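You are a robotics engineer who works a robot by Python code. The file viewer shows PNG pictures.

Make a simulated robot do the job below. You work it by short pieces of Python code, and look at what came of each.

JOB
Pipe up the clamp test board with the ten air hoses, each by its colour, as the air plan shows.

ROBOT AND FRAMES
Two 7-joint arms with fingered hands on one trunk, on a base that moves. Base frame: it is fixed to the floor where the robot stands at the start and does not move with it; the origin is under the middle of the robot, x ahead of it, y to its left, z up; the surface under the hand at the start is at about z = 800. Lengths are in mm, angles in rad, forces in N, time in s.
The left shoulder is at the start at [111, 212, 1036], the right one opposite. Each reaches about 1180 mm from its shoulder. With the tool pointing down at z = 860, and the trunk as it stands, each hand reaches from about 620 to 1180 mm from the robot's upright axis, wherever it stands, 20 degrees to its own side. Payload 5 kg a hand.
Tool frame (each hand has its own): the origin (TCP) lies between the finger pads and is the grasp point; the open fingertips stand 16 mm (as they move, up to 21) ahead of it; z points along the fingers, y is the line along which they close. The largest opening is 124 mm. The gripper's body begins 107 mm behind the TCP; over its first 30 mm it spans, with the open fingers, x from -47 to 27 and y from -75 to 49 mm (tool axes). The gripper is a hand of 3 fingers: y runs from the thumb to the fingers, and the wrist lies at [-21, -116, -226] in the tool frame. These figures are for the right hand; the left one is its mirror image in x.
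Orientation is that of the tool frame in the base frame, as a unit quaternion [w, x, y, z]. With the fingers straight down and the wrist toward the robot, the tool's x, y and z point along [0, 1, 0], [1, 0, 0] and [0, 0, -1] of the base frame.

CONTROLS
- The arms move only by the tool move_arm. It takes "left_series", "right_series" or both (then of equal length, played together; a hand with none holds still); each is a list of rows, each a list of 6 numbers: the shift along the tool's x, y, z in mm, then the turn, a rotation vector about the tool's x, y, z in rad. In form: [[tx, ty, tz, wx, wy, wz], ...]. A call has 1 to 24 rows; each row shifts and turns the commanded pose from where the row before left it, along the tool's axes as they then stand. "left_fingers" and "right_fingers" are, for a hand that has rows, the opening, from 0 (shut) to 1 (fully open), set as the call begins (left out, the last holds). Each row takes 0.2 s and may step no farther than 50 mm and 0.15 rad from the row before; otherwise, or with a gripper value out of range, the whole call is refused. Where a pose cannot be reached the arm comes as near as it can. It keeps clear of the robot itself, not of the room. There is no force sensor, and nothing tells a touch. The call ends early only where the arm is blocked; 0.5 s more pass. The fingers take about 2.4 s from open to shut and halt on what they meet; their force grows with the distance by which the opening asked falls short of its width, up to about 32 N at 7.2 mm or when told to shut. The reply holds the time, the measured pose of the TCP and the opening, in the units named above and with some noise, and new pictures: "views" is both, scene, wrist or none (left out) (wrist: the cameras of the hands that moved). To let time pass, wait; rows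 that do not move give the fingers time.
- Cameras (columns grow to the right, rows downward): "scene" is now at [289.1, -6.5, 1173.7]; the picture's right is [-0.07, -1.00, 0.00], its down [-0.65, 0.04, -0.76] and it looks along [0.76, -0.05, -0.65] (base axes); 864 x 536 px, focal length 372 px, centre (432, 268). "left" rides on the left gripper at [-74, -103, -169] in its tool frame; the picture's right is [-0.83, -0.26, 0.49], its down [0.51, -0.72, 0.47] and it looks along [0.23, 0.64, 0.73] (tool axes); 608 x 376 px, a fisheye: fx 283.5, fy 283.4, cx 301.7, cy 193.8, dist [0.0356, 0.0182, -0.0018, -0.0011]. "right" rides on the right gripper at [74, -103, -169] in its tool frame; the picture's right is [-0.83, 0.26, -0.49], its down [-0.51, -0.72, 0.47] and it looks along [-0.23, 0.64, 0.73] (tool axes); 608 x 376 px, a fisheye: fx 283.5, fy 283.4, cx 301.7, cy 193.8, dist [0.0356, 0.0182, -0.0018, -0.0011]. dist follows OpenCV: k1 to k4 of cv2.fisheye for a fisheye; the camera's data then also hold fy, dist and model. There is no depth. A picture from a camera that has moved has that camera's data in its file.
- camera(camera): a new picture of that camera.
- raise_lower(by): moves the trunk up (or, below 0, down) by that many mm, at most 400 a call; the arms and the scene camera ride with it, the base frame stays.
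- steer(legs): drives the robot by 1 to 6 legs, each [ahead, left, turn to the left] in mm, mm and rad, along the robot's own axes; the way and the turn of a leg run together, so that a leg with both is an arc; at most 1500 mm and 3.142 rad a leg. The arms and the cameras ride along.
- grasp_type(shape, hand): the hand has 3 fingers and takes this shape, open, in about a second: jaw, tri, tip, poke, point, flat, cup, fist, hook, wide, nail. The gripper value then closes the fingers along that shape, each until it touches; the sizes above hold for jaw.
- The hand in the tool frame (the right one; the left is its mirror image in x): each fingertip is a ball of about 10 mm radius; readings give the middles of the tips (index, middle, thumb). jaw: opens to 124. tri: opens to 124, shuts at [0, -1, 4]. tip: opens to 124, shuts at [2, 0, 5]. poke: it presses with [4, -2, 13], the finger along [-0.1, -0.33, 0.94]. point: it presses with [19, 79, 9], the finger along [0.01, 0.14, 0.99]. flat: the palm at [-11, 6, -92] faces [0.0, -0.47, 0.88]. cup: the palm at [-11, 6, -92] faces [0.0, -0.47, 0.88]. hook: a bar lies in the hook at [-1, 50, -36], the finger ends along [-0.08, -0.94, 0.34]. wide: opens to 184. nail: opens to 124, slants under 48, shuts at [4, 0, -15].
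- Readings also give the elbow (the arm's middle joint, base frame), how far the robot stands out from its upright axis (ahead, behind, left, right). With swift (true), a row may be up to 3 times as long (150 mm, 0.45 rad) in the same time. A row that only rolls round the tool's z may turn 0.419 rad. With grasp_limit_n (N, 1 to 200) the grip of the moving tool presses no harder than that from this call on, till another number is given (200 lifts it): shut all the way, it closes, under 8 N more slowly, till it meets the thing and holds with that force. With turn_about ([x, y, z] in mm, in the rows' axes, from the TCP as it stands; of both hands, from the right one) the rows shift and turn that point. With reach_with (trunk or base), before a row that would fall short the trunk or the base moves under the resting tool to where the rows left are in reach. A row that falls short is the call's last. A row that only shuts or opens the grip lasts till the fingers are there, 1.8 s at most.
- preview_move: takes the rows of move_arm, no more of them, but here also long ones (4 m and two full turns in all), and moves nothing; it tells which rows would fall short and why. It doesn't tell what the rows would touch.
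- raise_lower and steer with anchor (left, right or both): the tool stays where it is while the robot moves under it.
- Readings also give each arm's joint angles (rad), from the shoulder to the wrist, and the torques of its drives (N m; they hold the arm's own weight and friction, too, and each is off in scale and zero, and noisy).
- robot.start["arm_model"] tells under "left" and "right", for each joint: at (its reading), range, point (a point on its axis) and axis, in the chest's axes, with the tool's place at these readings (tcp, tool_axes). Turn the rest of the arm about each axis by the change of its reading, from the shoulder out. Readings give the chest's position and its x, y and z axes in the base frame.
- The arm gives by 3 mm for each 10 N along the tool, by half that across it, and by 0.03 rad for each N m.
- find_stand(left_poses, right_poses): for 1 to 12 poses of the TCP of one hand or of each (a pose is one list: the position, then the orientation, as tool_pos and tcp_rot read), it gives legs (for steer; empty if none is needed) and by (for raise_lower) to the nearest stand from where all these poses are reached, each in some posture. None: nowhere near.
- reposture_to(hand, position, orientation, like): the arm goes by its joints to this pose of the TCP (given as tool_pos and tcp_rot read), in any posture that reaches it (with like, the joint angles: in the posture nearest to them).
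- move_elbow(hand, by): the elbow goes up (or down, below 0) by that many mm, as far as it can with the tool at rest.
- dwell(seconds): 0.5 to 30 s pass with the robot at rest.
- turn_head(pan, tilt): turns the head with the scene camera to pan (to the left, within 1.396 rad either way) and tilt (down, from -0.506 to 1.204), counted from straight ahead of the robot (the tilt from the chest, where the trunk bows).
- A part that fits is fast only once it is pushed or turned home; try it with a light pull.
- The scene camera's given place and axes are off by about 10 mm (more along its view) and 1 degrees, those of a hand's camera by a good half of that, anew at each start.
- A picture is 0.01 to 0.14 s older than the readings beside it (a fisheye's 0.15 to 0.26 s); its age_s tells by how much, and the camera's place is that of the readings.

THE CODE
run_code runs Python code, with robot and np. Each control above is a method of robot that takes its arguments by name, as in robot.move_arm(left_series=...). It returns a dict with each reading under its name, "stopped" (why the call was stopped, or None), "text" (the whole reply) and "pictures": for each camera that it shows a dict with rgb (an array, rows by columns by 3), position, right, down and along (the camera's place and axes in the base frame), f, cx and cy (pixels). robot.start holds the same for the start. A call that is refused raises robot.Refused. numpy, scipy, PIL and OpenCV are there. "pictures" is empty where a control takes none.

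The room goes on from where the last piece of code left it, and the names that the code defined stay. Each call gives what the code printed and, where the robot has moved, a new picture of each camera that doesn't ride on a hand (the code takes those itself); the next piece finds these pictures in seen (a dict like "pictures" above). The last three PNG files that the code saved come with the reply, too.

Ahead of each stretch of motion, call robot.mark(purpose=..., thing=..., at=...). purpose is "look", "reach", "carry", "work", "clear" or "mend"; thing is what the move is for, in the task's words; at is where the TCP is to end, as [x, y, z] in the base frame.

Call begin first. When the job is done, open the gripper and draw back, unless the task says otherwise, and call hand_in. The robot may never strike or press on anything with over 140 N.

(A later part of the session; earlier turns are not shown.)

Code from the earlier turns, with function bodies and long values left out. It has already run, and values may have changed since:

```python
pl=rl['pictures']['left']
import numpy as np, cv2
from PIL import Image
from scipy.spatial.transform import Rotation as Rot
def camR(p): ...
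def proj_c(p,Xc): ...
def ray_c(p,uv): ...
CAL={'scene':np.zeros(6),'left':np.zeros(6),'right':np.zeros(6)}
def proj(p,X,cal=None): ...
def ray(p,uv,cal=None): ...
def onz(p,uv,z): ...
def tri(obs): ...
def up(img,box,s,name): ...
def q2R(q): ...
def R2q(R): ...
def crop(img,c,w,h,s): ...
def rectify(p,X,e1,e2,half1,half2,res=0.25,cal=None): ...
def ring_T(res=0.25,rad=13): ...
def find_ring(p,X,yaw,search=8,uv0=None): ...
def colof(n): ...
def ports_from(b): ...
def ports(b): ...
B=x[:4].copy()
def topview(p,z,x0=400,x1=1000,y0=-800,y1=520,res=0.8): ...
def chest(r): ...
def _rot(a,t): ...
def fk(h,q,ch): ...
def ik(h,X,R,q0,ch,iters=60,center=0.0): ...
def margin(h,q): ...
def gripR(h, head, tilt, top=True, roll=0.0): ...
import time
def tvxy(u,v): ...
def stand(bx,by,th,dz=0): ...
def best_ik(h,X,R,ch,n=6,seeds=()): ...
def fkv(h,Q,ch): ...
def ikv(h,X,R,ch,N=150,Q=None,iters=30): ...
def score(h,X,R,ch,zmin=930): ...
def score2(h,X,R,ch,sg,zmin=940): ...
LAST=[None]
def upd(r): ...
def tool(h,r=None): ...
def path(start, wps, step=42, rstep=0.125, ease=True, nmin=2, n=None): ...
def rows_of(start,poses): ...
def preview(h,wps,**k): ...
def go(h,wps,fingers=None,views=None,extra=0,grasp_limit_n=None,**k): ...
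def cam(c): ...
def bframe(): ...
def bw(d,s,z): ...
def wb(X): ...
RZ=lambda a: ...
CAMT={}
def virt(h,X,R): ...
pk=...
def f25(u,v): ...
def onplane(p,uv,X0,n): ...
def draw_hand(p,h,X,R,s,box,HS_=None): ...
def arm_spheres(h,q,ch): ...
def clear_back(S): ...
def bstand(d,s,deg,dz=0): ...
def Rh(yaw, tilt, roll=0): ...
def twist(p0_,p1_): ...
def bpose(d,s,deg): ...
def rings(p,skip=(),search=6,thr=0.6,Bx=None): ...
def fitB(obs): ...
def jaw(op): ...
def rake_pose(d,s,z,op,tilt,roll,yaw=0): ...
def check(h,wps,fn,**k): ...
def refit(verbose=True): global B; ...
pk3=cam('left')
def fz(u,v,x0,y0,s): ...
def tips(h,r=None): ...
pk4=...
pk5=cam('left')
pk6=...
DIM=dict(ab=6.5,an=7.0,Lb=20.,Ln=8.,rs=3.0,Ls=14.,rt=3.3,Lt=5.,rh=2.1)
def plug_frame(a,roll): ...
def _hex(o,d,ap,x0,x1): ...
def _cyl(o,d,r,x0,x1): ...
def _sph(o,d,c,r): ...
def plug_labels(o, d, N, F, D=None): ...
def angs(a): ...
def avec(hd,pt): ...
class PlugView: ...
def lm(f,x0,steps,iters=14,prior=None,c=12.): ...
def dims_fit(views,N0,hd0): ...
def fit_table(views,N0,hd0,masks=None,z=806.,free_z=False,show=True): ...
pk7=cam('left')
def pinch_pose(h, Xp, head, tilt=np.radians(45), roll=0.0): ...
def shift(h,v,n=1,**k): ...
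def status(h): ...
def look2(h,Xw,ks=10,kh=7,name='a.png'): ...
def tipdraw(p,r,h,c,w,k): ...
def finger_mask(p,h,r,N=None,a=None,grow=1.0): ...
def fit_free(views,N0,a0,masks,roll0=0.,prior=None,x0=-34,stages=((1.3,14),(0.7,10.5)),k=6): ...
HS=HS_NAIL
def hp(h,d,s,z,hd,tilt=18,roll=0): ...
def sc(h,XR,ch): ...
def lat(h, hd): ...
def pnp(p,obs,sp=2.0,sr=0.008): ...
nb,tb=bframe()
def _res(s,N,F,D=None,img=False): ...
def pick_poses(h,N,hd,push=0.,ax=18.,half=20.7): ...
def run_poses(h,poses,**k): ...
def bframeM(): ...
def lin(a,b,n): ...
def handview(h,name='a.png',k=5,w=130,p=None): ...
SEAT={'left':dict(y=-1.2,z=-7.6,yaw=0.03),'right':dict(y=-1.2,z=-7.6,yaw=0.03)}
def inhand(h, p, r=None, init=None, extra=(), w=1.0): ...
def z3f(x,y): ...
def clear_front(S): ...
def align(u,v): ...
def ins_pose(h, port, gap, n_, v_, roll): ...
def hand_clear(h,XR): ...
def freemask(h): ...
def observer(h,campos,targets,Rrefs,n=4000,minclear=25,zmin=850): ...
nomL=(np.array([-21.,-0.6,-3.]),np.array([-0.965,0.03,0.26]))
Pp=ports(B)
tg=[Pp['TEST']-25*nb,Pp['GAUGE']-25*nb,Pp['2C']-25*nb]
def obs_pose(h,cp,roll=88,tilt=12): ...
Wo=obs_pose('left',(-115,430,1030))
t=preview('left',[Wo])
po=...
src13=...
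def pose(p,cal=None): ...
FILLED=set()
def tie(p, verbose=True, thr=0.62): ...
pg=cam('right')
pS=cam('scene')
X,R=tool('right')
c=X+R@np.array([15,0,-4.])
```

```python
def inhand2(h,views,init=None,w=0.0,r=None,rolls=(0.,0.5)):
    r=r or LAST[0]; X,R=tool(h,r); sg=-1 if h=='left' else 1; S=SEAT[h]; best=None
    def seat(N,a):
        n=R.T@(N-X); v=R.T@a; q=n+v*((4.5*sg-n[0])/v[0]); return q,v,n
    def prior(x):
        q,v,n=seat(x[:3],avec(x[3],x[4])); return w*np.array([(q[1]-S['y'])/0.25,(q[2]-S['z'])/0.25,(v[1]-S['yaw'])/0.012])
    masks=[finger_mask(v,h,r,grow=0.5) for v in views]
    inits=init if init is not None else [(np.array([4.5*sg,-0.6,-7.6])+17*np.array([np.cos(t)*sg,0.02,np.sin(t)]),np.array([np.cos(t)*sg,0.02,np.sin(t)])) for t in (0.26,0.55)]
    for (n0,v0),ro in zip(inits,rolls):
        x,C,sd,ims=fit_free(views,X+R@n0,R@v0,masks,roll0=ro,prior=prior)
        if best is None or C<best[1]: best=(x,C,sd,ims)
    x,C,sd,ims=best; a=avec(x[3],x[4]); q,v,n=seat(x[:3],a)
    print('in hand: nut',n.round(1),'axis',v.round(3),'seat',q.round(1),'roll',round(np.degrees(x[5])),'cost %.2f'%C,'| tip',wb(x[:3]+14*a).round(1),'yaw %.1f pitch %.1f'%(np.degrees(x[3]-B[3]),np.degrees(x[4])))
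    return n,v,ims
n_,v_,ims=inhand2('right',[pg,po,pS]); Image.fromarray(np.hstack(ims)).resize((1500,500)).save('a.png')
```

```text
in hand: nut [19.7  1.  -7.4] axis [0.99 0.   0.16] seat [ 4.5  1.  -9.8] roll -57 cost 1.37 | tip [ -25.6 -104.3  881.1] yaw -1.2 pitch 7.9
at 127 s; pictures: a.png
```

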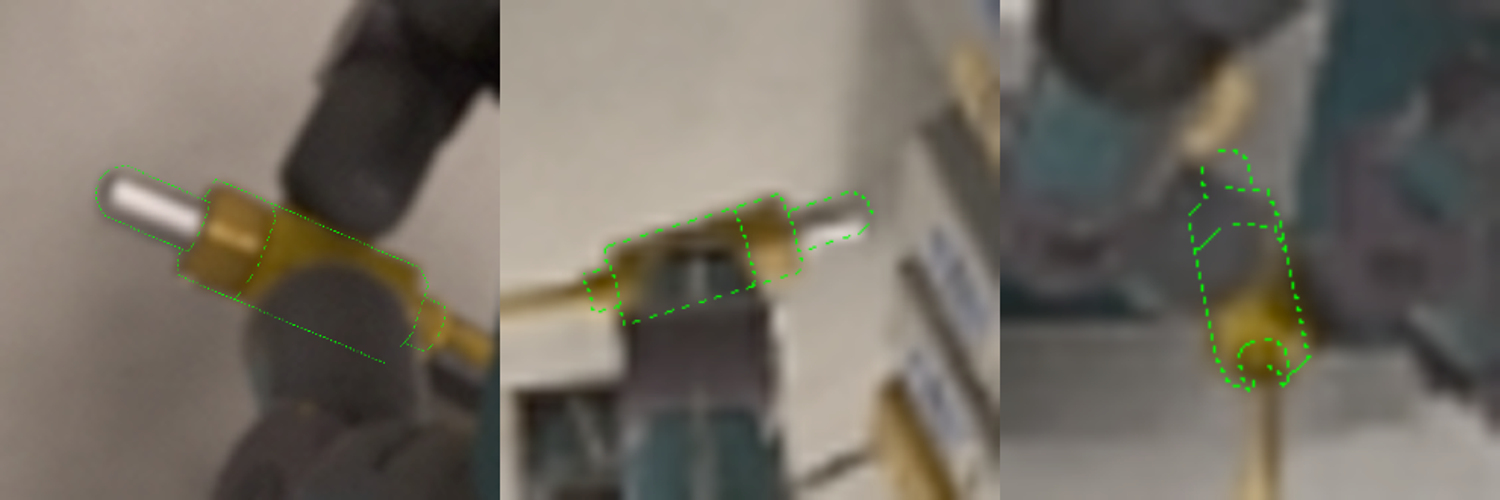

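```python
src14 = r'''
def retilt(h,n_,v_,tilt):
    # the same plug turned in the grip, about the pinch, to this lean
    sg=-1 if h=='left' else 1; L=(n_[0]-4.5*sg)/v_[0]; q=n_-L*v_; c=np.sqrt(1-v_[1]**2)
    v=np.array([sg*np.cos(tilt)*c,v_[1],np.sin(tilt)*c]); return q+L*v,v
def entry_pose(h,port,gap,n_,v_,roll,mintilt=np.radians(12)):
    t=np.arcsin(v_[2]); n2,v2=retilt(h,n_,v_,max(t,mintilt)); X,R=ins_pose(h,port,gap,n2,v2,roll)
    return X+R@((n2+14*v2)-(n_+14*v_)),R
def measure(h,port,init=None,scene=False,keep=None,w=0.0,rolls=(0.,0.5),name='a.png'):
    o='left' if h=='right' else 'right'; pw=cam(h); po=cam(o); tie(po,verbose=False)
    ow=tie(pw,verbose=False,thr=0.55)
    if len(ow)<3:
        if keep is not None: pw['cal']=keep
        else: pw.pop('cal',None)
    views=[pw,po]
    if scene: ps=cam('scene'); views.append(ps)
    n,v,ims=inhand2(h,views,init=init,w=w,rolls=rolls); X,R=tool(h); e=bframeM()@(X+R@(n+14*v)-ports(B)[port])
    print('  rings',len(ow),'tip from',port,e.round(1))
    if name: Image.fromarray(np.hstack(ims)).save(name)
    return dict(n=n,v=v,e=e,cal=pw.get('cal'),ims=ims,views=views)
'''
exec(src14); open('lib14.py','w').write(src14)
CAL['left']=0.3*CAL['left']+0.7*po['cal']
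E=entry_pose('right','TEST',4,n_,v_,20); print(hand_clear('right',E),hand_clear('right',ins_pose('right','TEST',-14,*retilt('right',n_,v_,np.radians(17)),20)))
robot.mark(purpose="carry", thing="yellow air hose, first plug into TEST", at=E[0].tolist())
r=run_poses('right',lin(tool('right'),E,3)); status('right')
M=measure('right','TEST',init=[(n_,v_)],keep=pg['cal'],rolls=(0.05,))
```

```text
[24. 23. 63.] [23.  5. 64.]
right err [-0.8 -1.8  0.3] rot 0.005
right tcp [-36.6 -98.8 864.3] open 4.9 tips [5.7, 11.7, -13.6] [3.3, -14.9, -15.8] z [874.  884.5] tq [51.74, 1.38, 12.75, 3.18, -0.89, -0.18, 0.14]
in hand: nut [18.8  1.8 -6. ] axis [0.98 0.01 0.17] seat [ 4.5  1.6 -8.4] roll -3 cost 1.26 | tip [  -5.5 -104.2  873.3] yaw -1.7 pitch 1.8
  rings 0 tip from TEST [-5.5 -2.2 -1.6]
at 128 s; pictures: scene, a.png
```

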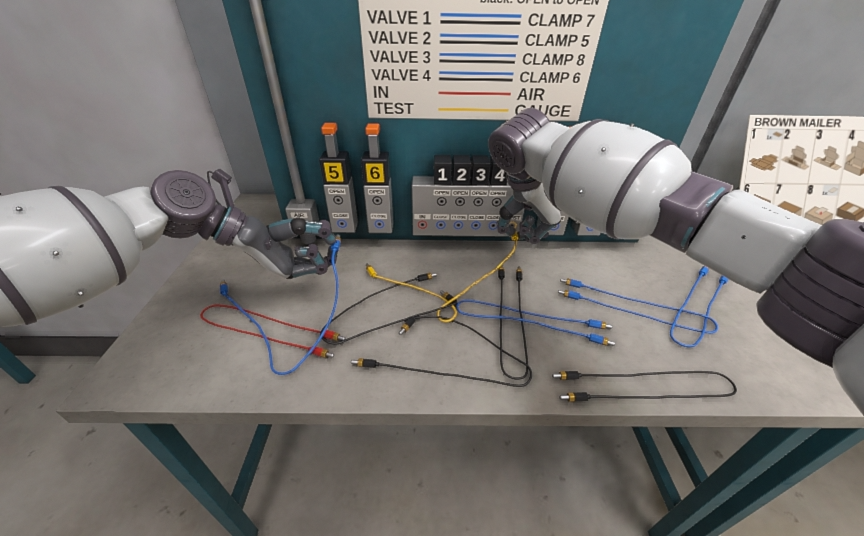

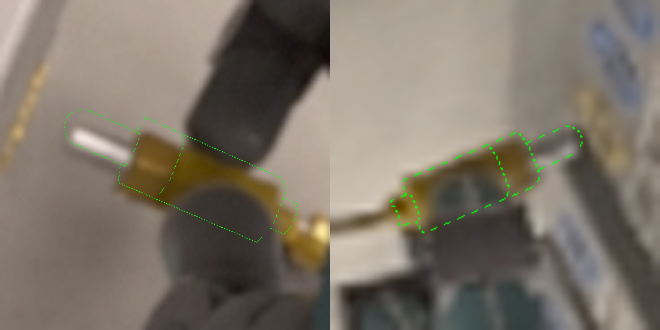

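```python
pw,po2=M['views']; X,R=tool('right')
print('cam in tool',R.T@(pw['position']-X),'cal',pw['cal'],po2['cal'])
v0=PlugView(pw,X+R@n_,R@v_); i0=cv2.resize(v0.show(X+R@n_,plug_frame(R@v_,0.05),k=6),(330,330))
x,C,sd,im1=fit_free([pw],X+R@n_,R@v_,[finger_mask(pw,'right',LAST[0],grow=0.5)],roll0=0.05,prior=lambda x:np.r_[(x[:3]-(X+R@n_))/3,(x[4]-angs(R@v_)[1])/0.02]); print(wb(x[:3]+14*avec(x[3],x[4])),C)
x,C,sd,im2=fit_free([po2],X+R@n_,R@v_,[finger_mask(po2,'right',LAST[0],grow=0.5)],roll0=0.05,prior=lambda x:np.r_[(x[:3]-(X+R@n_))/3,(x[3]-angs(R@v_)[0])/0.02]); print(wb(x[:3]+14*avec(x[3],x[4])),C)
print('pred',wb(X+R@(n_+14*v_)))
Image.fromarray(np.hstack([i0]+im1+im2)).resize((1500,500)).save('a.png')
```

```text
cam in tool [  73.47 -104.53 -168.96] cal [-2.88  1.78  4.8   0.    0.01  0.01] [-1.46  6.66  6.76  0.    0.    0.01]
[  -6.16 -105.35  867.79] 1.0682823329985591
[  -6.48 -103.23  874.18] 2.36893073514729
pred [  -4.86 -103.92  875.24]
at 128 s; pictures: a.png
```

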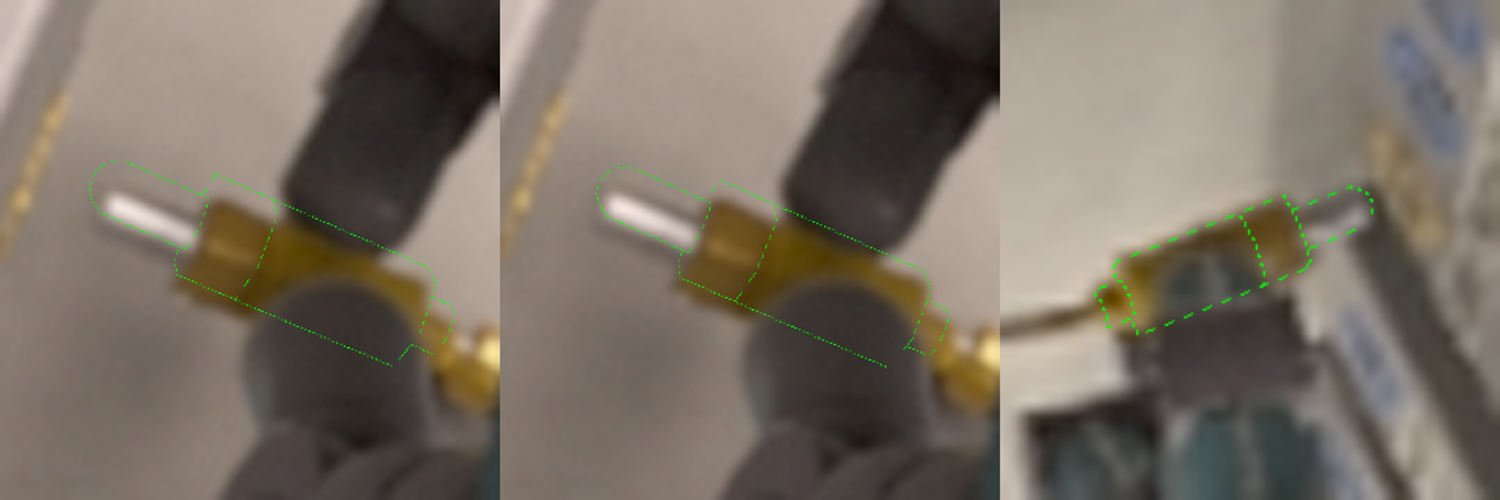

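```python
NOM={}
for h in ('left','right'):
    sg=-1 if h=='left' else 1
    NOM[h]=(np.array([74.*sg,-103,-169]),CAMT[h][1])
def tool_cam(p):
    h=p['name']; R=camR(p)@NOM[h][1].T; return p['position']-R@NOM[h][0],R
print(CAMT['left'][1].round(4),CAMT['right'][1].round(4))
a0=tool_cam(pg); a1=tool_cam(pw)
print('before: cam-derived',wb(a0[0]),'reading [-56.1 -99.1 867.3]'); print('after: cam-derived',wb(a1[0]),'reading',wb(tool('right')[0]),'aim',wb(E[0]))
print('cmd move',wb(E[0])-np.array([-56.1,-99.1,867.3]),'cam move',wb(a1[0])-wb(a0[0]))
for p,rd in ((pk,[943.8,473.5,938.]),(pk3,[1018.,477.6,877.5]),(pk4,[1030.9,327.9,843.5]),(pk5,[1031.,403.2,827.6]),(pk6,[741.7,471.5,826.7]),(pk7,[690.1,462.6,827.9]),(pl,[629.9,184.3,1157.0]),(po,[695.1,150.9,921.1])):
    print(tool_cam(p)[0]-np.array(rd))
```

```text
[[-0.83  0.51  0.23]
 [-0.26 -0.72  0.64]
 [ 0.49  0.47  0.73]] [[-0.83 -0.51 -0.23]
 [ 0.26 -0.72  0.64]
 [-0.49  0.47  0.73]]
before: cam-derived [-55.63 -99.5  867.54] reading [-56.1 -99.1 867.3]
after: cam-derived [-36.74 -96.86 864.53] reading [-36.59 -98.8  864.3 ] aim [-35.74 -96.96 863.99]
cmd move [20.36  2.14 -3.31] cam move [18.89  2.63 -3.01]
[ 1.87 -0.42  0.08]
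[0.47 0.51 0.08]
[ 0.4  -1.71  0.87]
[-0.58 -0.9  -0.63]
[-0.96 -0.94 -1.61]
[-0.91 -0.4   0.34]
[-0.5  0.1 -1.4]
[-0.61 -1.24 -0.36]
at 128 s; pictures: none, as the robot has not moved
```

```python
src15 = r'''
def cam(c):
    r=robot.camera(camera=c); p=r['pictures'][c]; p['name']=c
    if c!='scene':
        X,R=tool_cam(p); LAST[0][c+'_tool_pos']=X.tolist(); LAST[0][c+'_tcp_rot']=R2q(R); LAST[0][c+'_synced']=True
    return p
def sync(h):
    if not LAST[0].get(h+'_synced'): cam(h)
_tool0=lambda h,r=None:(np.array((r or LAST[0])[h+'_tool_pos'],float),q2R((r or LAST[0])[h+'_tcp_rot']))
def tool(h,r=None):
    if r is None or r is LAST[0]: sync(h)
    return _tool0(h,r)
def coarse(p,N,a,mask,rng=3.0,st=1.5,drot=(0,)):
    o,R=pose(p); d=(N-o)/np.linalg.norm(N-o); e1=a-d*(a@d); e1/=np.linalg.norm(e1); e2=np.cross(d,e1)
    v=PlugView(p,N,a,mask=mask,blur=1.2+(0.4 if p['name']=='right' else 0),rad=15,x0=-34,x1=22,ss=1); best=None
    for dr in drot:
        a2=_rot(d,dr)@a; F=plug_frame(a2,0.25); N2=N+17*(a2-a)
        for i in np.arange(-rng,rng+.01,st):
            for j in np.arange(-rng,rng+.01,st):
                r=v.res(N2+i*e1+j*e2,F); c=np.sum(np.sqrt(1+(r/8)**2))
                if best is None or c<best[0]: best=(c,N2+i*e1+j*e2,a2)
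    return best[1],best[2]
def inhand2(h,views,init=None,w=0.0,r=None,rolls=(0.,0.5),drot=(-0.14,-0.07,0,0.07,0.14)):
    r=r or LAST[0]; X,R=tool(h,r); sg=-1 if h=='left' else 1; S=SEAT[h]; best=None
    def seat(N,a):
        n=R.T@(N-X); v=R.T@a; q=n+v*((4.5*sg-n[0])/v[0]); return q,v,n
    def prior(x):
        q,v,n=seat(x[:3],avec(x[3],x[4])); return w*np.array([(q[1]-S['y'])/0.25,(q[2]-S['z'])/0.25,(v[1]-S['yaw'])/0.012])
    masks=[finger_mask(v,h,r,grow=0.5) for v in views]
    n0,v0=init if init is not None else (np.array([4.5*sg,S['y'],S['z']])+16*np.array([np.cos(.22)*sg,0.02,np.sin(.22)]),np.array([np.cos(.22)*sg,0.02,np.sin(.22)]))
    N,a=coarse(views[0],X+R@n0,R@v0,masks[0],drot=drot,rng=4.5 if init is None else 3)
    for ro in rolls:
        x,C,sd,ims=fit_free(views,N,a,masks,roll0=ro,prior=prior)
        if best is None or C<best[1]: best=(x,C,sd,ims)
    x,C,sd,ims=best; a=avec(x[3],x[4]); q,v,n=seat(x[:3],a)
    print('in hand: nut',n.round(1),'axis',v.round(3),'seat',q.round(1),'roll',round(np.degrees(x[5])),'cost %.2f'%C,'| yaw %.1f pitch %.1f'%(np.degrees(x[3]-B[3]),np.degrees(x[4])))
    return n,v,ims
'''
exec(src15); open('lib15.py','w').write(src15)
SEAT['right']=dict(y=0.5,z=-9.3,yaw=0.0)
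t=time.time(); M=measure('right','TEST',init=(n_,v_),keep=pg['cal']); print(time.time()-t)
```

```text
in hand: nut [18.8  0.8 -6.5] axis [ 0.99 -0.    0.16] seat [ 4.5  0.9 -8.9] roll -4 cost 1.23 | yaw -0.9 pitch 2.6
  rings 0 tip from TEST [-5.8  0.5 -0.4]
7.565975666046143
at 128 s; pictures: a.png
```

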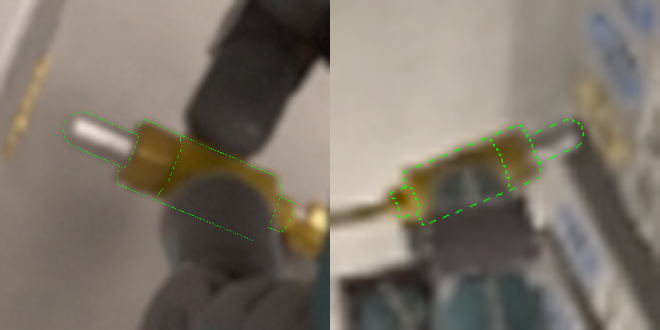

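```python
n_,v_=M['n'],M['v']
E0=entry_pose('right','TEST',2,n_,v_,20); E1=entry_pose('right','TEST',-6,n_,v_,20)
robot.mark(purpose="work", thing="yellow air hose, first plug into TEST", at=E1[0].tolist())
r=run_poses('right',[E0]+lin(E0,E1,2)); status('right')
M=measure('right','TEST',init=(n_,v_),keep=pg['cal'],rolls=(0.,))
```

```text
right err [ 0.1 -1.1 -0.5] rot 0.008
right tcp [-24.9 -98.5 864.5] open 4.9 tips [5.7, 11.7, -13.6] [2.1, -14.7, -17.5] z [874.2 886. ] tq [54.01, 0.45, 12.34, 3.29, -1.43, 0.64, 0.22]
in hand: nut [18.6 21.4 -7.4] axis [0.87 0.48 0.11] seat [ 4.5 13.7 -9.2] roll -29 cost 2.40 | yaw -28.8 pitch -4.9
  rings 0 tip from TEST [  3.9 -27.3  -8.3]
at 129 s; pictures: scene, a.png
```

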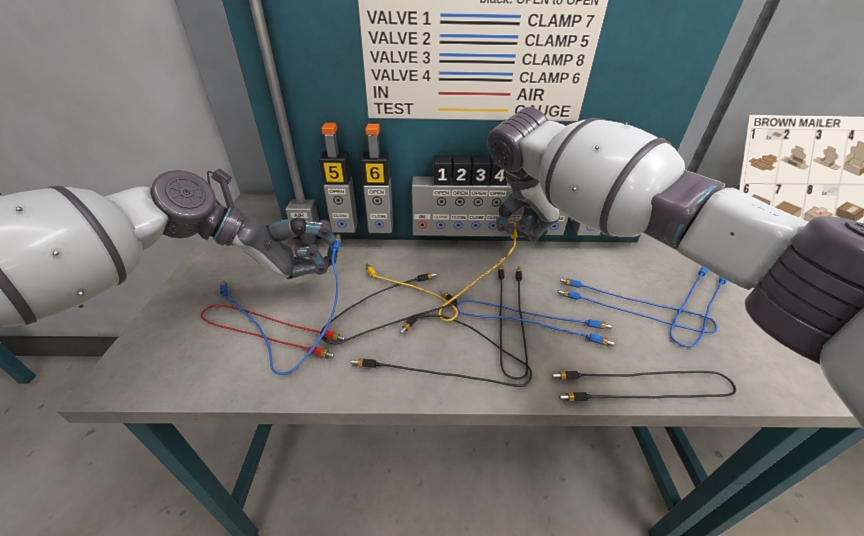

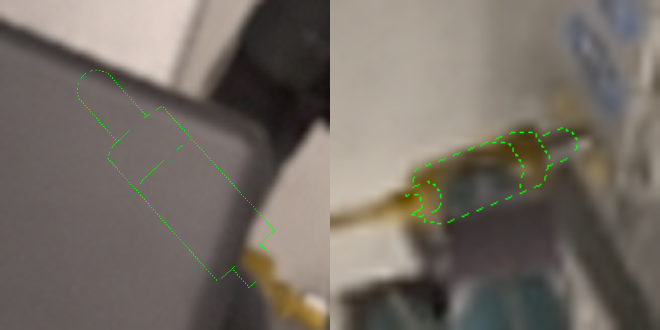

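```python
src16 = r'''
def side(h,port,N0,a0,name='a.png',k=12,ret=False):
    # the plug from the other hand's camera alone; its place along the board is taken as known
    o='left' if h=='right' else 'right'; po=cam(o); tie(po,verbose=False); n,t=bframe()
    m=finger_mask(po,h,LAST[0],grow=0.5); hd0=angs(a0)[0]
    pr_=lambda x:np.array([((x[:3]-N0)@t)/0.05,(x[3]-hd0)/0.004])
    best=None
    for dd in (0,-2.5):
        x,C,sd,ims=fit_free([po],N0+dd*n,a0,[m],prior=pr_)
        if best is None or C<best[1]: best=(x,C,ims)
    x,C,ims=best; a=avec(x[3],x[4]); P_=ports(B)[port]; e=bframeM()@(x[:3]-P_); et=bframeM()@(x[:3]+14*a-P_)
    print('  side: nut from',port,e.round(1),'tip',et.round(1),'pitch %.1f cost %.2f'%(np.degrees(x[4]),C))
    raw=np.clip((crop(po['rgb'],proj(po,P_-12*n)[0],44,44,k)/255.)**0.75*255,0,255).astype(np.uint8)
    im=np.hstack([raw,cv2.resize(ims[0],(44*k,44*k))])
    if name: Image.fromarray(im).save(name)
    return (e,im) if ret else e
'''
exec(src16); open('lib16.py','w').write(src16)
X,R=tool('right'); print('expected nut',bframeM()@(X+R@n_-Pp['TEST']))
e=side('right','TEST',X+R@n_,R@v_)
```

```text
expected nut [-7.94 -0.89 -0.94]
  side: nut from TEST [-10.   -0.9  -0.7] tip [ 4.  -1.1  0.2] pitch 3.6 cost 1.98
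at 129 s; pictures: a.png
```

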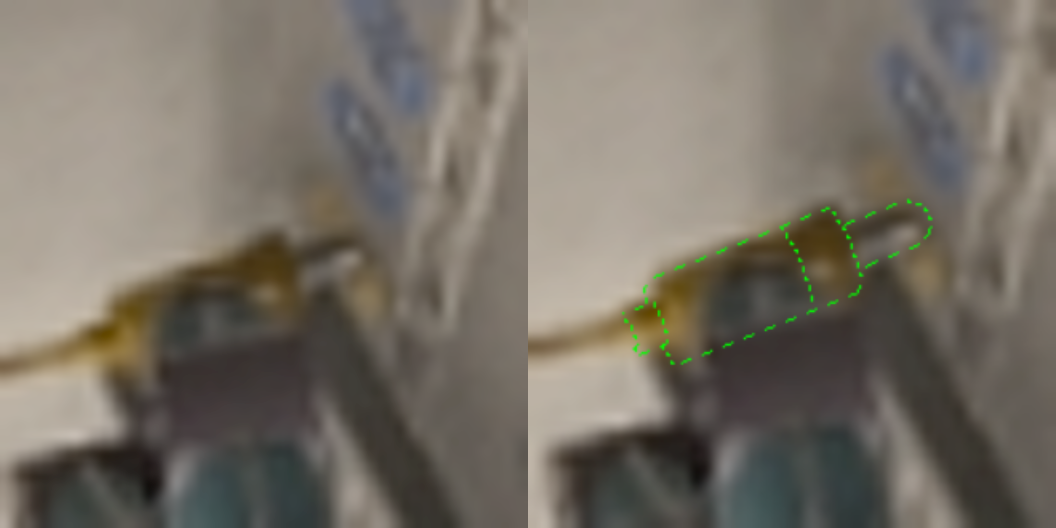

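```python
n2,v2=retilt('right',n_,v_,np.radians(15))
E2=ins_pose('right','TEST',-12,n2,v2,20); print(hand_clear('right',E2))
robot.mark(purpose="work", thing="yellow air hose, first plug into TEST", at=E2[0].tolist())
r=run_poses('right',lin(tool('right'),E2,3),grasp_limit_n=28); status('right')
X,R=tool('right'); print('expected nut',bframeM()@(X+R@n2-Pp['TEST']))
e=side('right','TEST',Pp['TEST']-4*nb,nb)
```

```text
[17.  6. 65.]
right err [-1.9  0.5 -0.2] rot 0.010
right tcp [-20.4 -97.3 865.9] open 3.3 tips [5.4, 12.1, -13.7] [0.7, -13.7, -17.3] z [875.4 886.5] tq [56.7, 0.71, 13.84, 1.95, -2.11, 1.57, 0.34]
expected nut [-3.81  0.63 -0.32]
  side: nut from TEST [-7.2  0.   0.4] tip [6.7 0.  1.7] pitch 5.3 cost 1.63
at 130 s; pictures: scene, a.png
```

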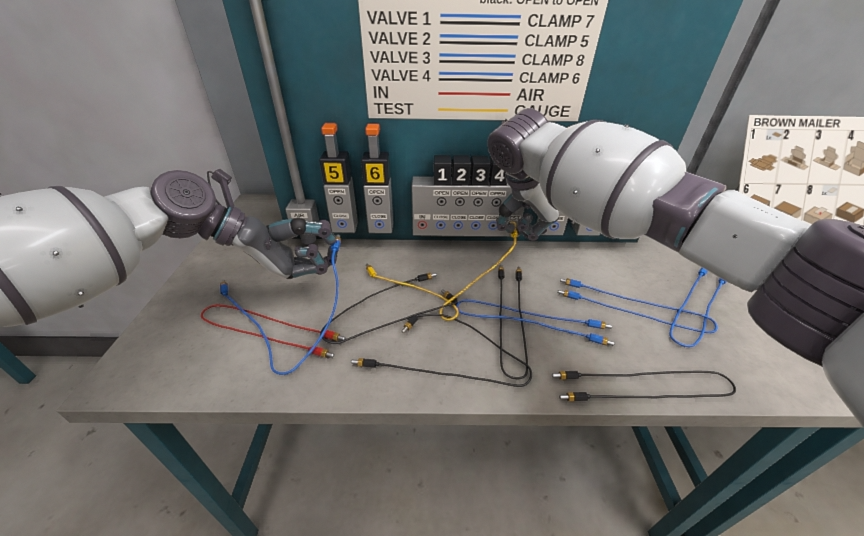

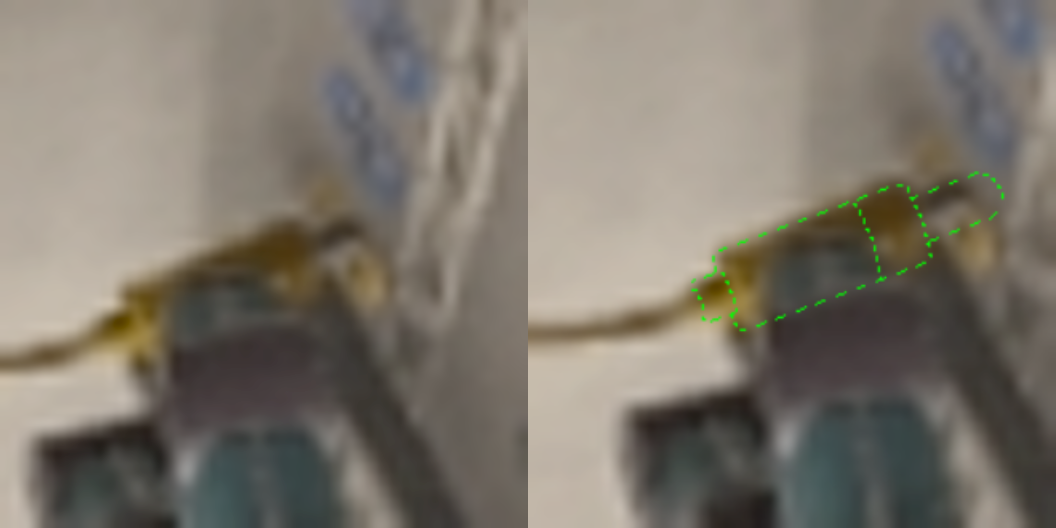

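```python
def force(h,tq0,r=None):
    r=r or LAST[0]; x,R,pts,axs=fk(h,r[h+'_joint angles'],chest(r)); x=x+R@np.array([0,0,-8.])
    J=np.cross(axs,x-pts)/1000; w=1/np.array([2.,2.,1.2,1.2,.2,.2,.15]); d=np.array(r[h+'_joint torques'])-np.array(tq0)
    return bframeM()@np.linalg.lstsq(J*w[:,None],d*w,rcond=None)[0]
tq0=[51.74, 1.38, 12.75, 3.18, -0.89, -0.18, 0.14]; print('F',force('right',tq0))
r=shift('right',5*nb,n=2); status('right'); print('F',force('right',tq0))
X,R=tool('right'); print('expected nut',bframeM()@(X+R@n2-Pp['TEST']))
e=side('right','TEST',Pp['TEST']-3*nb,nb)
```

```text
F [8.57 0.5  1.4 ]
right tcp [-18.  -97.7 865.1] open 3.3 tips [5.4, 12.1, -13.7] [0.7, -13.7, -17.3] z [874.7 885.7] tq [58.01, 1.43, 14.47, 1.55, -2.78, 2.46, 0.53]
F [13.31  0.4   1.45]
expected nut [-1.47  0.16 -1.09]
  side: nut from TEST [-14.1   0.   -3.2] tip [-0.5 -0.  -6.5] pitch -13.7 cost 2.39
at 131 s; pictures: scene, a.png
```

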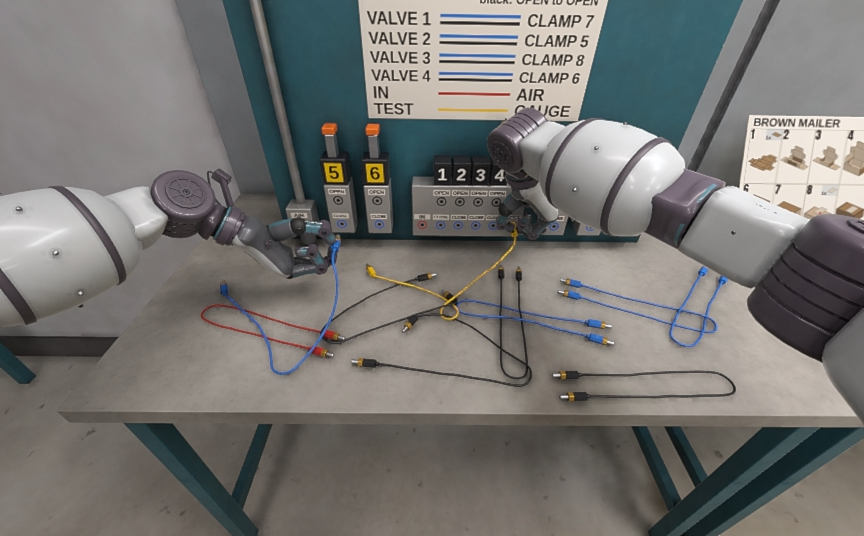

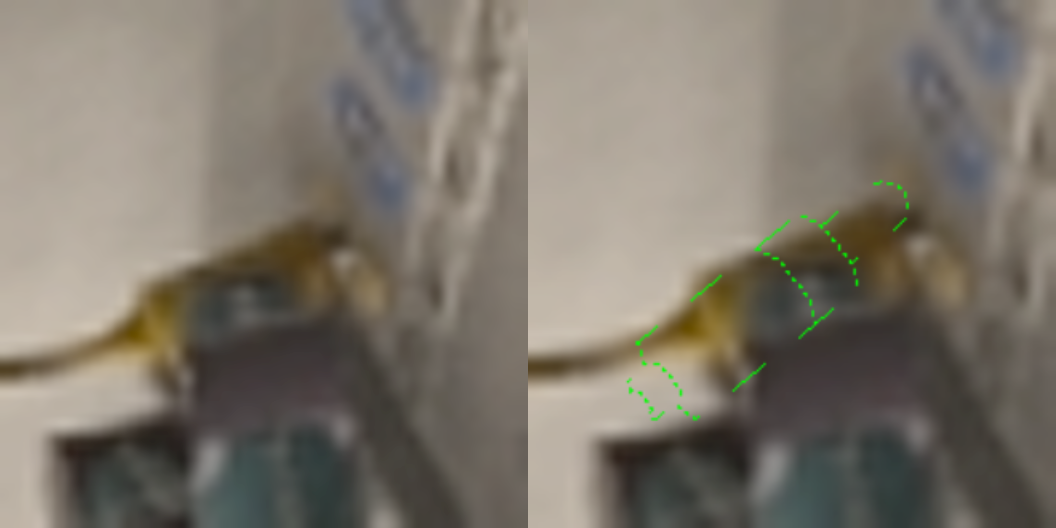

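```python
src17 = r'''
def depth(h,port,name='a.png',k=11,po=None,held=True):
    # how far the nut stands before the face, from the other hand's camera, for a plug on the port's axis
    o='left' if h=='right' else 'right'
    if po is None: po=cam(o); tie(po,verbose=False)
    n,t=bframe(); P_=ports(B)[port]; m=finger_mask(po,h,LAST[0],grow=0.5) if held else None
    v=PlugView(po,P_-6*n,n,mask=m,blur=0.7+(0.5 if po['name']=='right' else 0),rad=11,x0=-44,x1=6,ss=2); out=[]
    for d in np.arange(-15,1.6,0.5):
        D=dict(DIM); D['Ls']=float(np.clip(-d+2,3.6,14)); c=[]
        for pt in (-0.06,0,0.06,0.12):
            a=avec(B[3],pt); N=P_+d*a; r=v.res(N,plug_frame(a,0.2),D); c.append((np.mean(np.sqrt(1+(r/8)**2)),d,pt,N,a,D))
        out.append(min(c,key=lambda t:t[0]))
    c,d,pt,N,a,D=min(out,key=lambda t:t[0]); print('  depth: nut %.1f mm before the face, pitch %.0f, cost %.2f'%(-d,np.degrees(pt),c))
    raw=np.clip((crop(po['rgb'],proj(po,P_-14*n)[0],44,44,k)/255.)**0.75*255,0,255).astype(np.uint8)
    im=np.hstack([raw,cv2.resize(v.show(N,plug_frame(a,0.2),D,k=6),(44*k,44*k))])
    if name: Image.fromarray(im).save(name)
    return -d,im
'''
exec(src17); open('lib17.py','w').write(src17)
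d,i0=depth('right','TEST',None)
r=shift('right',5*nb,n=2); status('right'); print('F',force('right',tq0))
d,i1=depth('right','TEST',None); Image.fromarray(np.vstack([i0,i1])).save('a.png')
```

```text
depth: nut 4.0 mm before the face, pitch 3, cost 1.43
right tcp [-14.4 -98.5 865.3] open 2.7 tips [5.4, 12.1, -13.7] [0.7, -13.7, -17.3] z [874.9 885.9] tq [58.59, 0.87, 14.27, 0.59, -3.16, 2.98, 0.55]
F [16.29  0.22  0.67]
  depth: nut 1.0 mm before the face, pitch 0, cost 1.43
at 132 s; pictures: scene, a.png
```

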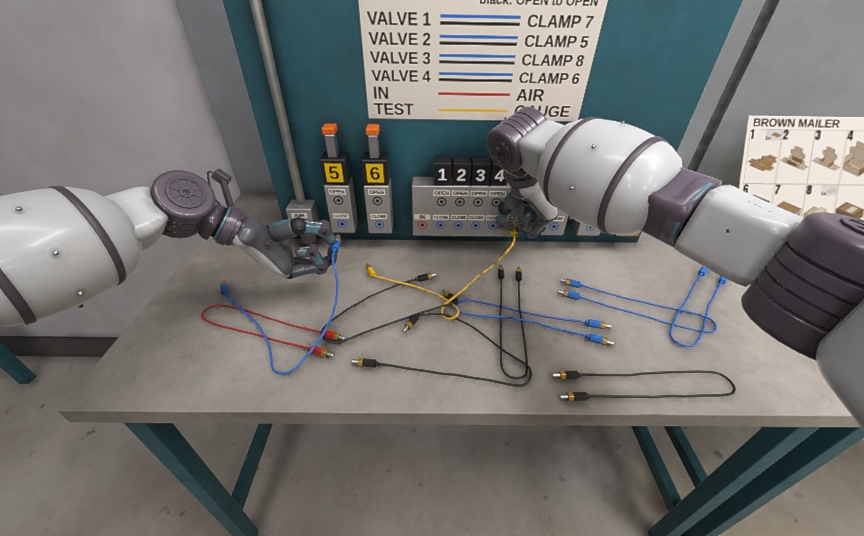

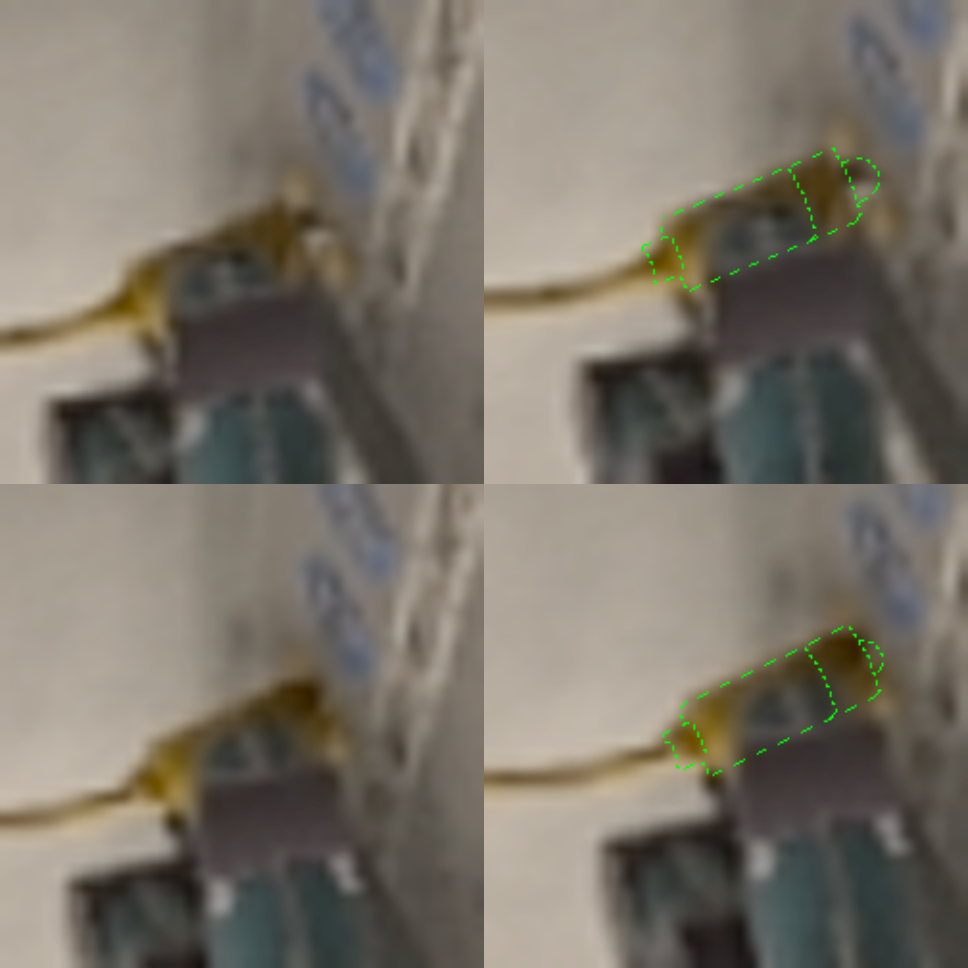

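```python
r=shift('right',4*nb,n=1); status('right'); print('F',force('right',tq0))
d,i0=depth('right','TEST',None)
r=shift('right',-15*nb,n=3); status('right'); print('F',force('right',tq0))
d,i1=depth('right','TEST',None); Image.fromarray(np.vstack([i0,i1])).save('a.png')
```

```text
right tcp [-10.7 -97.2 866.5] open 3.1 tips [5.4, 12.1, -13.7] [-2.2, -13.0, -17.1] z [876. 886.] tq [61.15, 0.43, 14.36, 0.29, -3.92, 4.29, 0.73]
F [22.66  0.67  0.63]
  depth: nut 1.0 mm before the face, pitch 0, cost 1.45
right tcp [-17.3 -97.5 866.4] open 2.3 tips [5.4, 12.1, -13.7] [2.0, -14.1, -15.8] z [876.  886.1] tq [49.7, -0.63, 11.79, 4.69, 0.74, -1.76, -0.33]
F [-9.83  1.58  0.46]
  depth: nut 3.0 mm before the face, pitch 0, cost 1.41
at 134 s; pictures: scene, a.png
```

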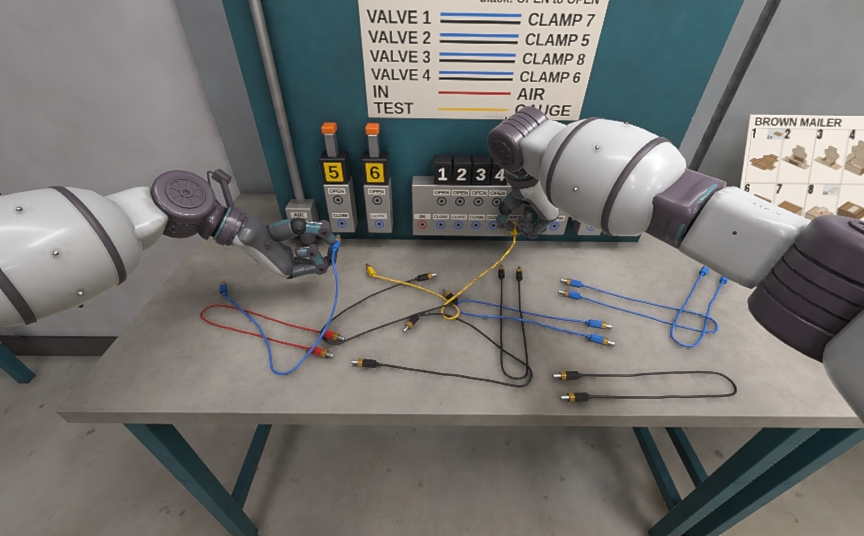

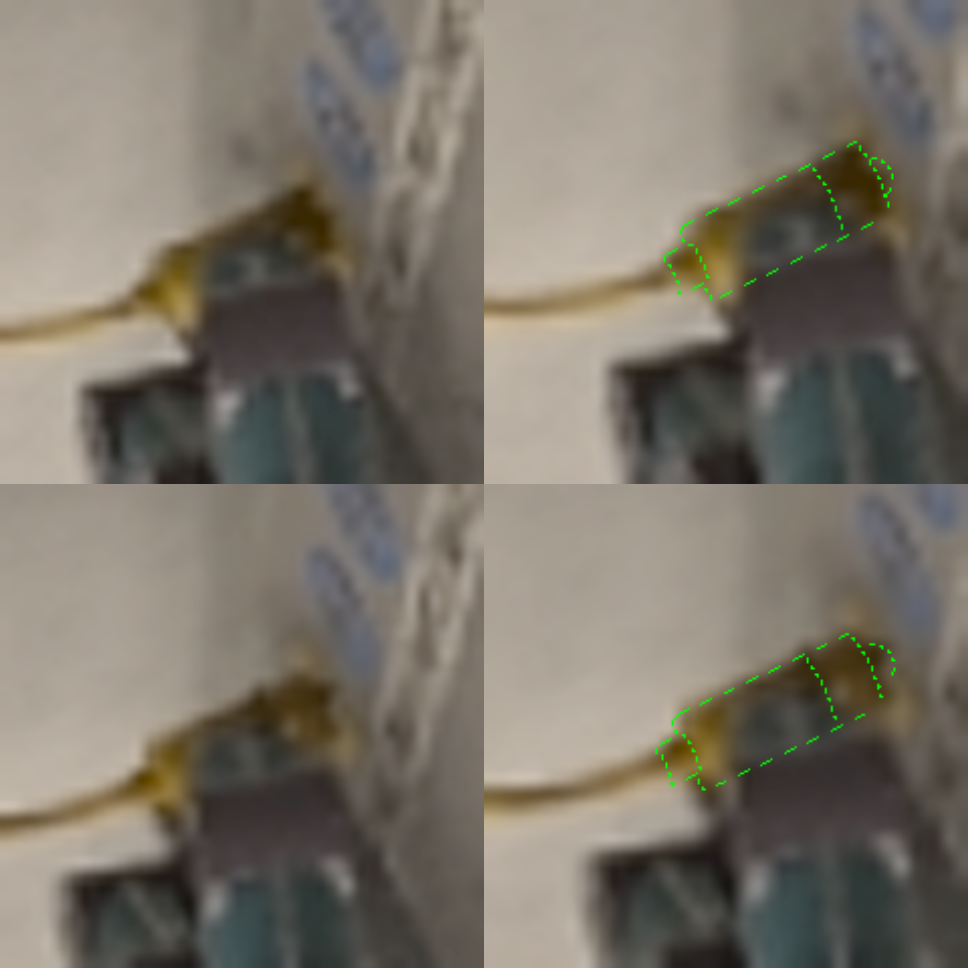

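```python
r=shift('right',15*nb,n=3); status('right'); print('F',force('right',tq0))
d,i0=depth('right','TEST',None)
r=shift('right',-9*nb,n=2); print('F',force('right',tq0))
X,R=tool('right'); up_=-R[:,2]
robot.mark(purpose="clear", thing="yellow air hose, first plug in TEST", at=(X+40*up_-25*nb).tolist())
r=upd(robot.move_arm(right_series=[[0]*6],right_fingers=0.16)); status('right')
r=run_poses('right',[(X+12*up_-2*nb,R),(X+28*up_-12*nb,R),(X+40*up_-25*nb,R)])
FILLED.add('TEST')
d,i1=depth('right','TEST',None,held=False)
pw=cam('right'); tie(pw,thr=0.55); d,i2=depth('right','TEST',None,po=pw)
Image.fromarray(np.vstack([i0,i1,i2])).resize((726,1089)).save('a.png')
```

```text
right tcp [ -9.7 -98.3 866.5] open 2.1 tips [5.4, 12.1, -13.7] [-1.8, -13.4, -17.1] z [876.1 886.2] tq [58.24, 2.45, 14.27, 0.08, -3.74, 3.52, 0.78]
F [20.08 -0.86 -0.48]
  depth: nut 0.5 mm before the face, pitch 0, cost 1.54
F [-2.69  0.48 -1.23]
right tcp [-13.9 -98.2 863.8] open 21.8 tips [4.9, 19.4, -14.1] [1.9, -21.5, -16.9] z [871.1 887. ] tq [53.3, 0.11, 12.4, 3.66, -0.82, 0.03, 0.0]
right err [ 1.8 -0.3  0.5] rot 0.000
  depth: nut -0.0 mm before the face, pitch 3, cost 1.39
right no rings
  depth: nut 1.0 mm before the face, pitch 7, cost 1.30
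at 140 s; pictures: scene, a.png
```

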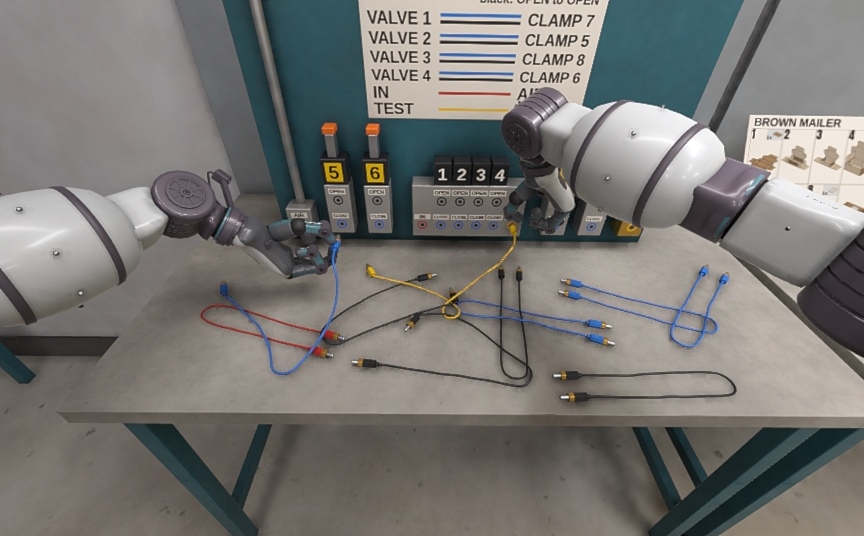

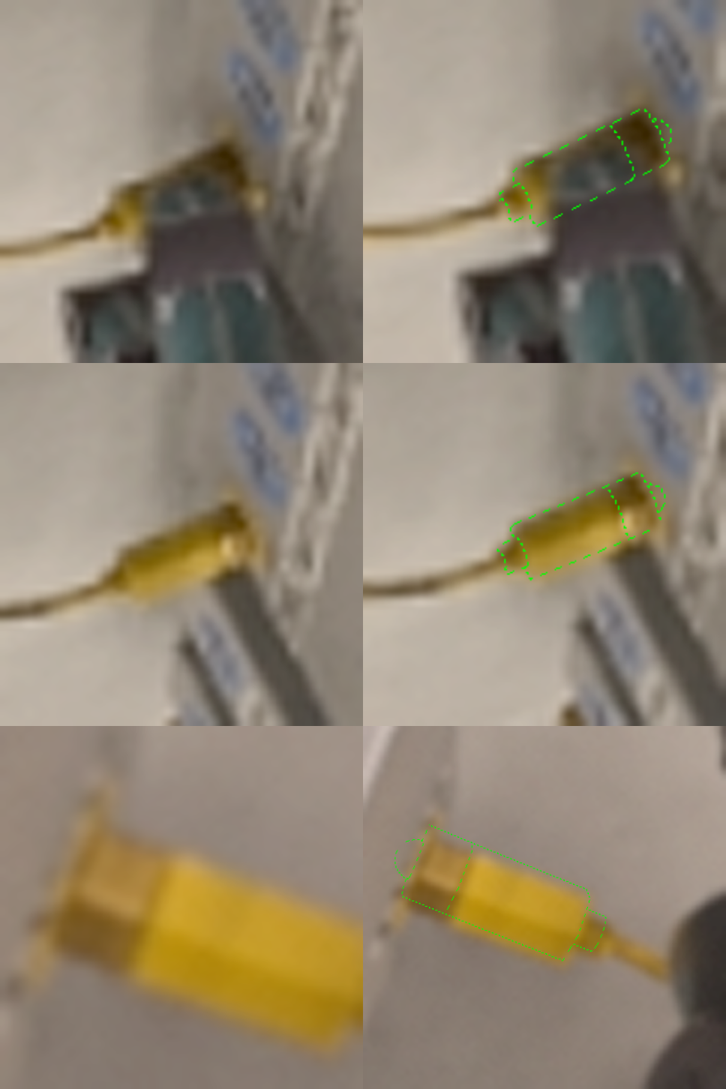

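```python
src18 = r'''
def go2(plans,fingers={},step=38,run=True,minc=8,**kw):
    # plans: hand -> waypoints; both hands play together
    st={h:tool(h) for h in plans}; n=max(len(path(st[h],plans[h],step=step)) for h in plans)
    if n>24:
        n2=max(len(path(st[h],plans[h],step=47,rstep=0.14)) for h in plans); n=max(24,n2)
    ps={h:path(st[h],plans[h],step=step,n=n) for h in plans}; ok=True; ch=chest(LAST[0]); Sp={}
    for h in ('left','right'):
        q=np.array(LAST[0][h+'_joint angles']); cl=[]; Sp[h]=[]
        for i in range(n):
            if h in plans: q,e,er,pts=ik(h,*ps[h][i],q,ch)
            S=arm_spheres(h,q,ch); Sp[h].append(S); cl.append(clear_front(S))
        if h in plans:
            cl=np.array(cl); print(h,'rows',n,'clear board/parts/bench',cl.min(0).round()); ok&=cl[:,:2].min()>minc
    dd=min((np.linalg.norm(a[:,None,:3]-b[None,:,:3],axis=2)-a[:,None,3]-b[None,:,3]).min() for a,b in zip(Sp['left'],Sp['right'])); print('between arms',round(dd)); ok&=dd>15
    rows={h:rows_of(st[h],ps[h]) for h in plans}
    if n<=24: t=robot.preview_move(**{h+'_series':rows[h] for h in plans})['text']
    else: t=robot.preview_move(**{h+'_series':rows_of(st[h],path(st[h],plans[h],step=step,n=24)) for h in plans})['text']
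    if not t.startswith('every'): print(t.split('\nleft finger')[0].split('\nright finger')[0]); ok=False
    if not(ok and run): print('NOT RUN'); return None
    for a,b in ([(0,n)] if n<=24 else [(0,n//2),(n//2,n)]):
        k={h+'_series':rows[h][a:b] for h in plans}; k.update({h+'_fingers':float(v) for h,v in fingers.items()}); k.update(kw)
        r=upd(robot.move_arm(**k))
        if r['stopped']: print('STOPPED',r['stopped']); return None
    for h in plans:
        X,R=tool(h); print(h,'err',(bframeM()@(X-plans[h][-1][0])).round(1),'q',np.array(r[h+'_joint angles']).round(2),'open',r[h+'_opening'])
    return r
'''
exec(src18); open('lib18.py','w').write(src18)
nomL=(np.array([-20.,0,-4.]),np.array([-0.97,0.02,0.24]))
for ro in (-20,-35,-45): print(ro,hand_clear('left',ins_pose('left','5C',-14,*nomL,ro)))
WL=[ins_pose('left','5C',25,*nomL,-45)]; WR=[obs_pose('right',(-120,-70,1035))]
robot.mark(purpose="carry", thing="blue air hose, first plug into clamp 5 CLOSE", at=WL[-1][0].tolist())
r=go2({'left':WL,'right':WR})
if r: M=measure('left','5C')
```

```text
-20 [16.  5. 66.]
-35 [ 16. -18.  55.]
-45 [16.  5. 49.]
left rows 11 clear board/parts/bench [55. 26. 49.]
right rows 11 clear board/parts/bench [50. 40. 61.]
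between arms 171
left err [-0.7 -1.3 -0.1] q [ 2.09  0.68 -1.68  1.3   1.56 -1.2   2.34] open 3.8
right err [ 0.6  0.3 -0.5] q [ 1.5   0.62 -0.92  1.6   1.6  -1.08  2.46] open 20.8
in hand: nut [-19.8  -1.4  -2.6] axis [-0.98 -0.    0.21] seat [-4.5 -1.4 -6. ] roll 13 cost 1.61 | yaw -0.1 pitch 2.2
  rings 0 tip from 5C [-25.6  -3.4   0.5]
at 142 s; pictures: scene, a.png
```

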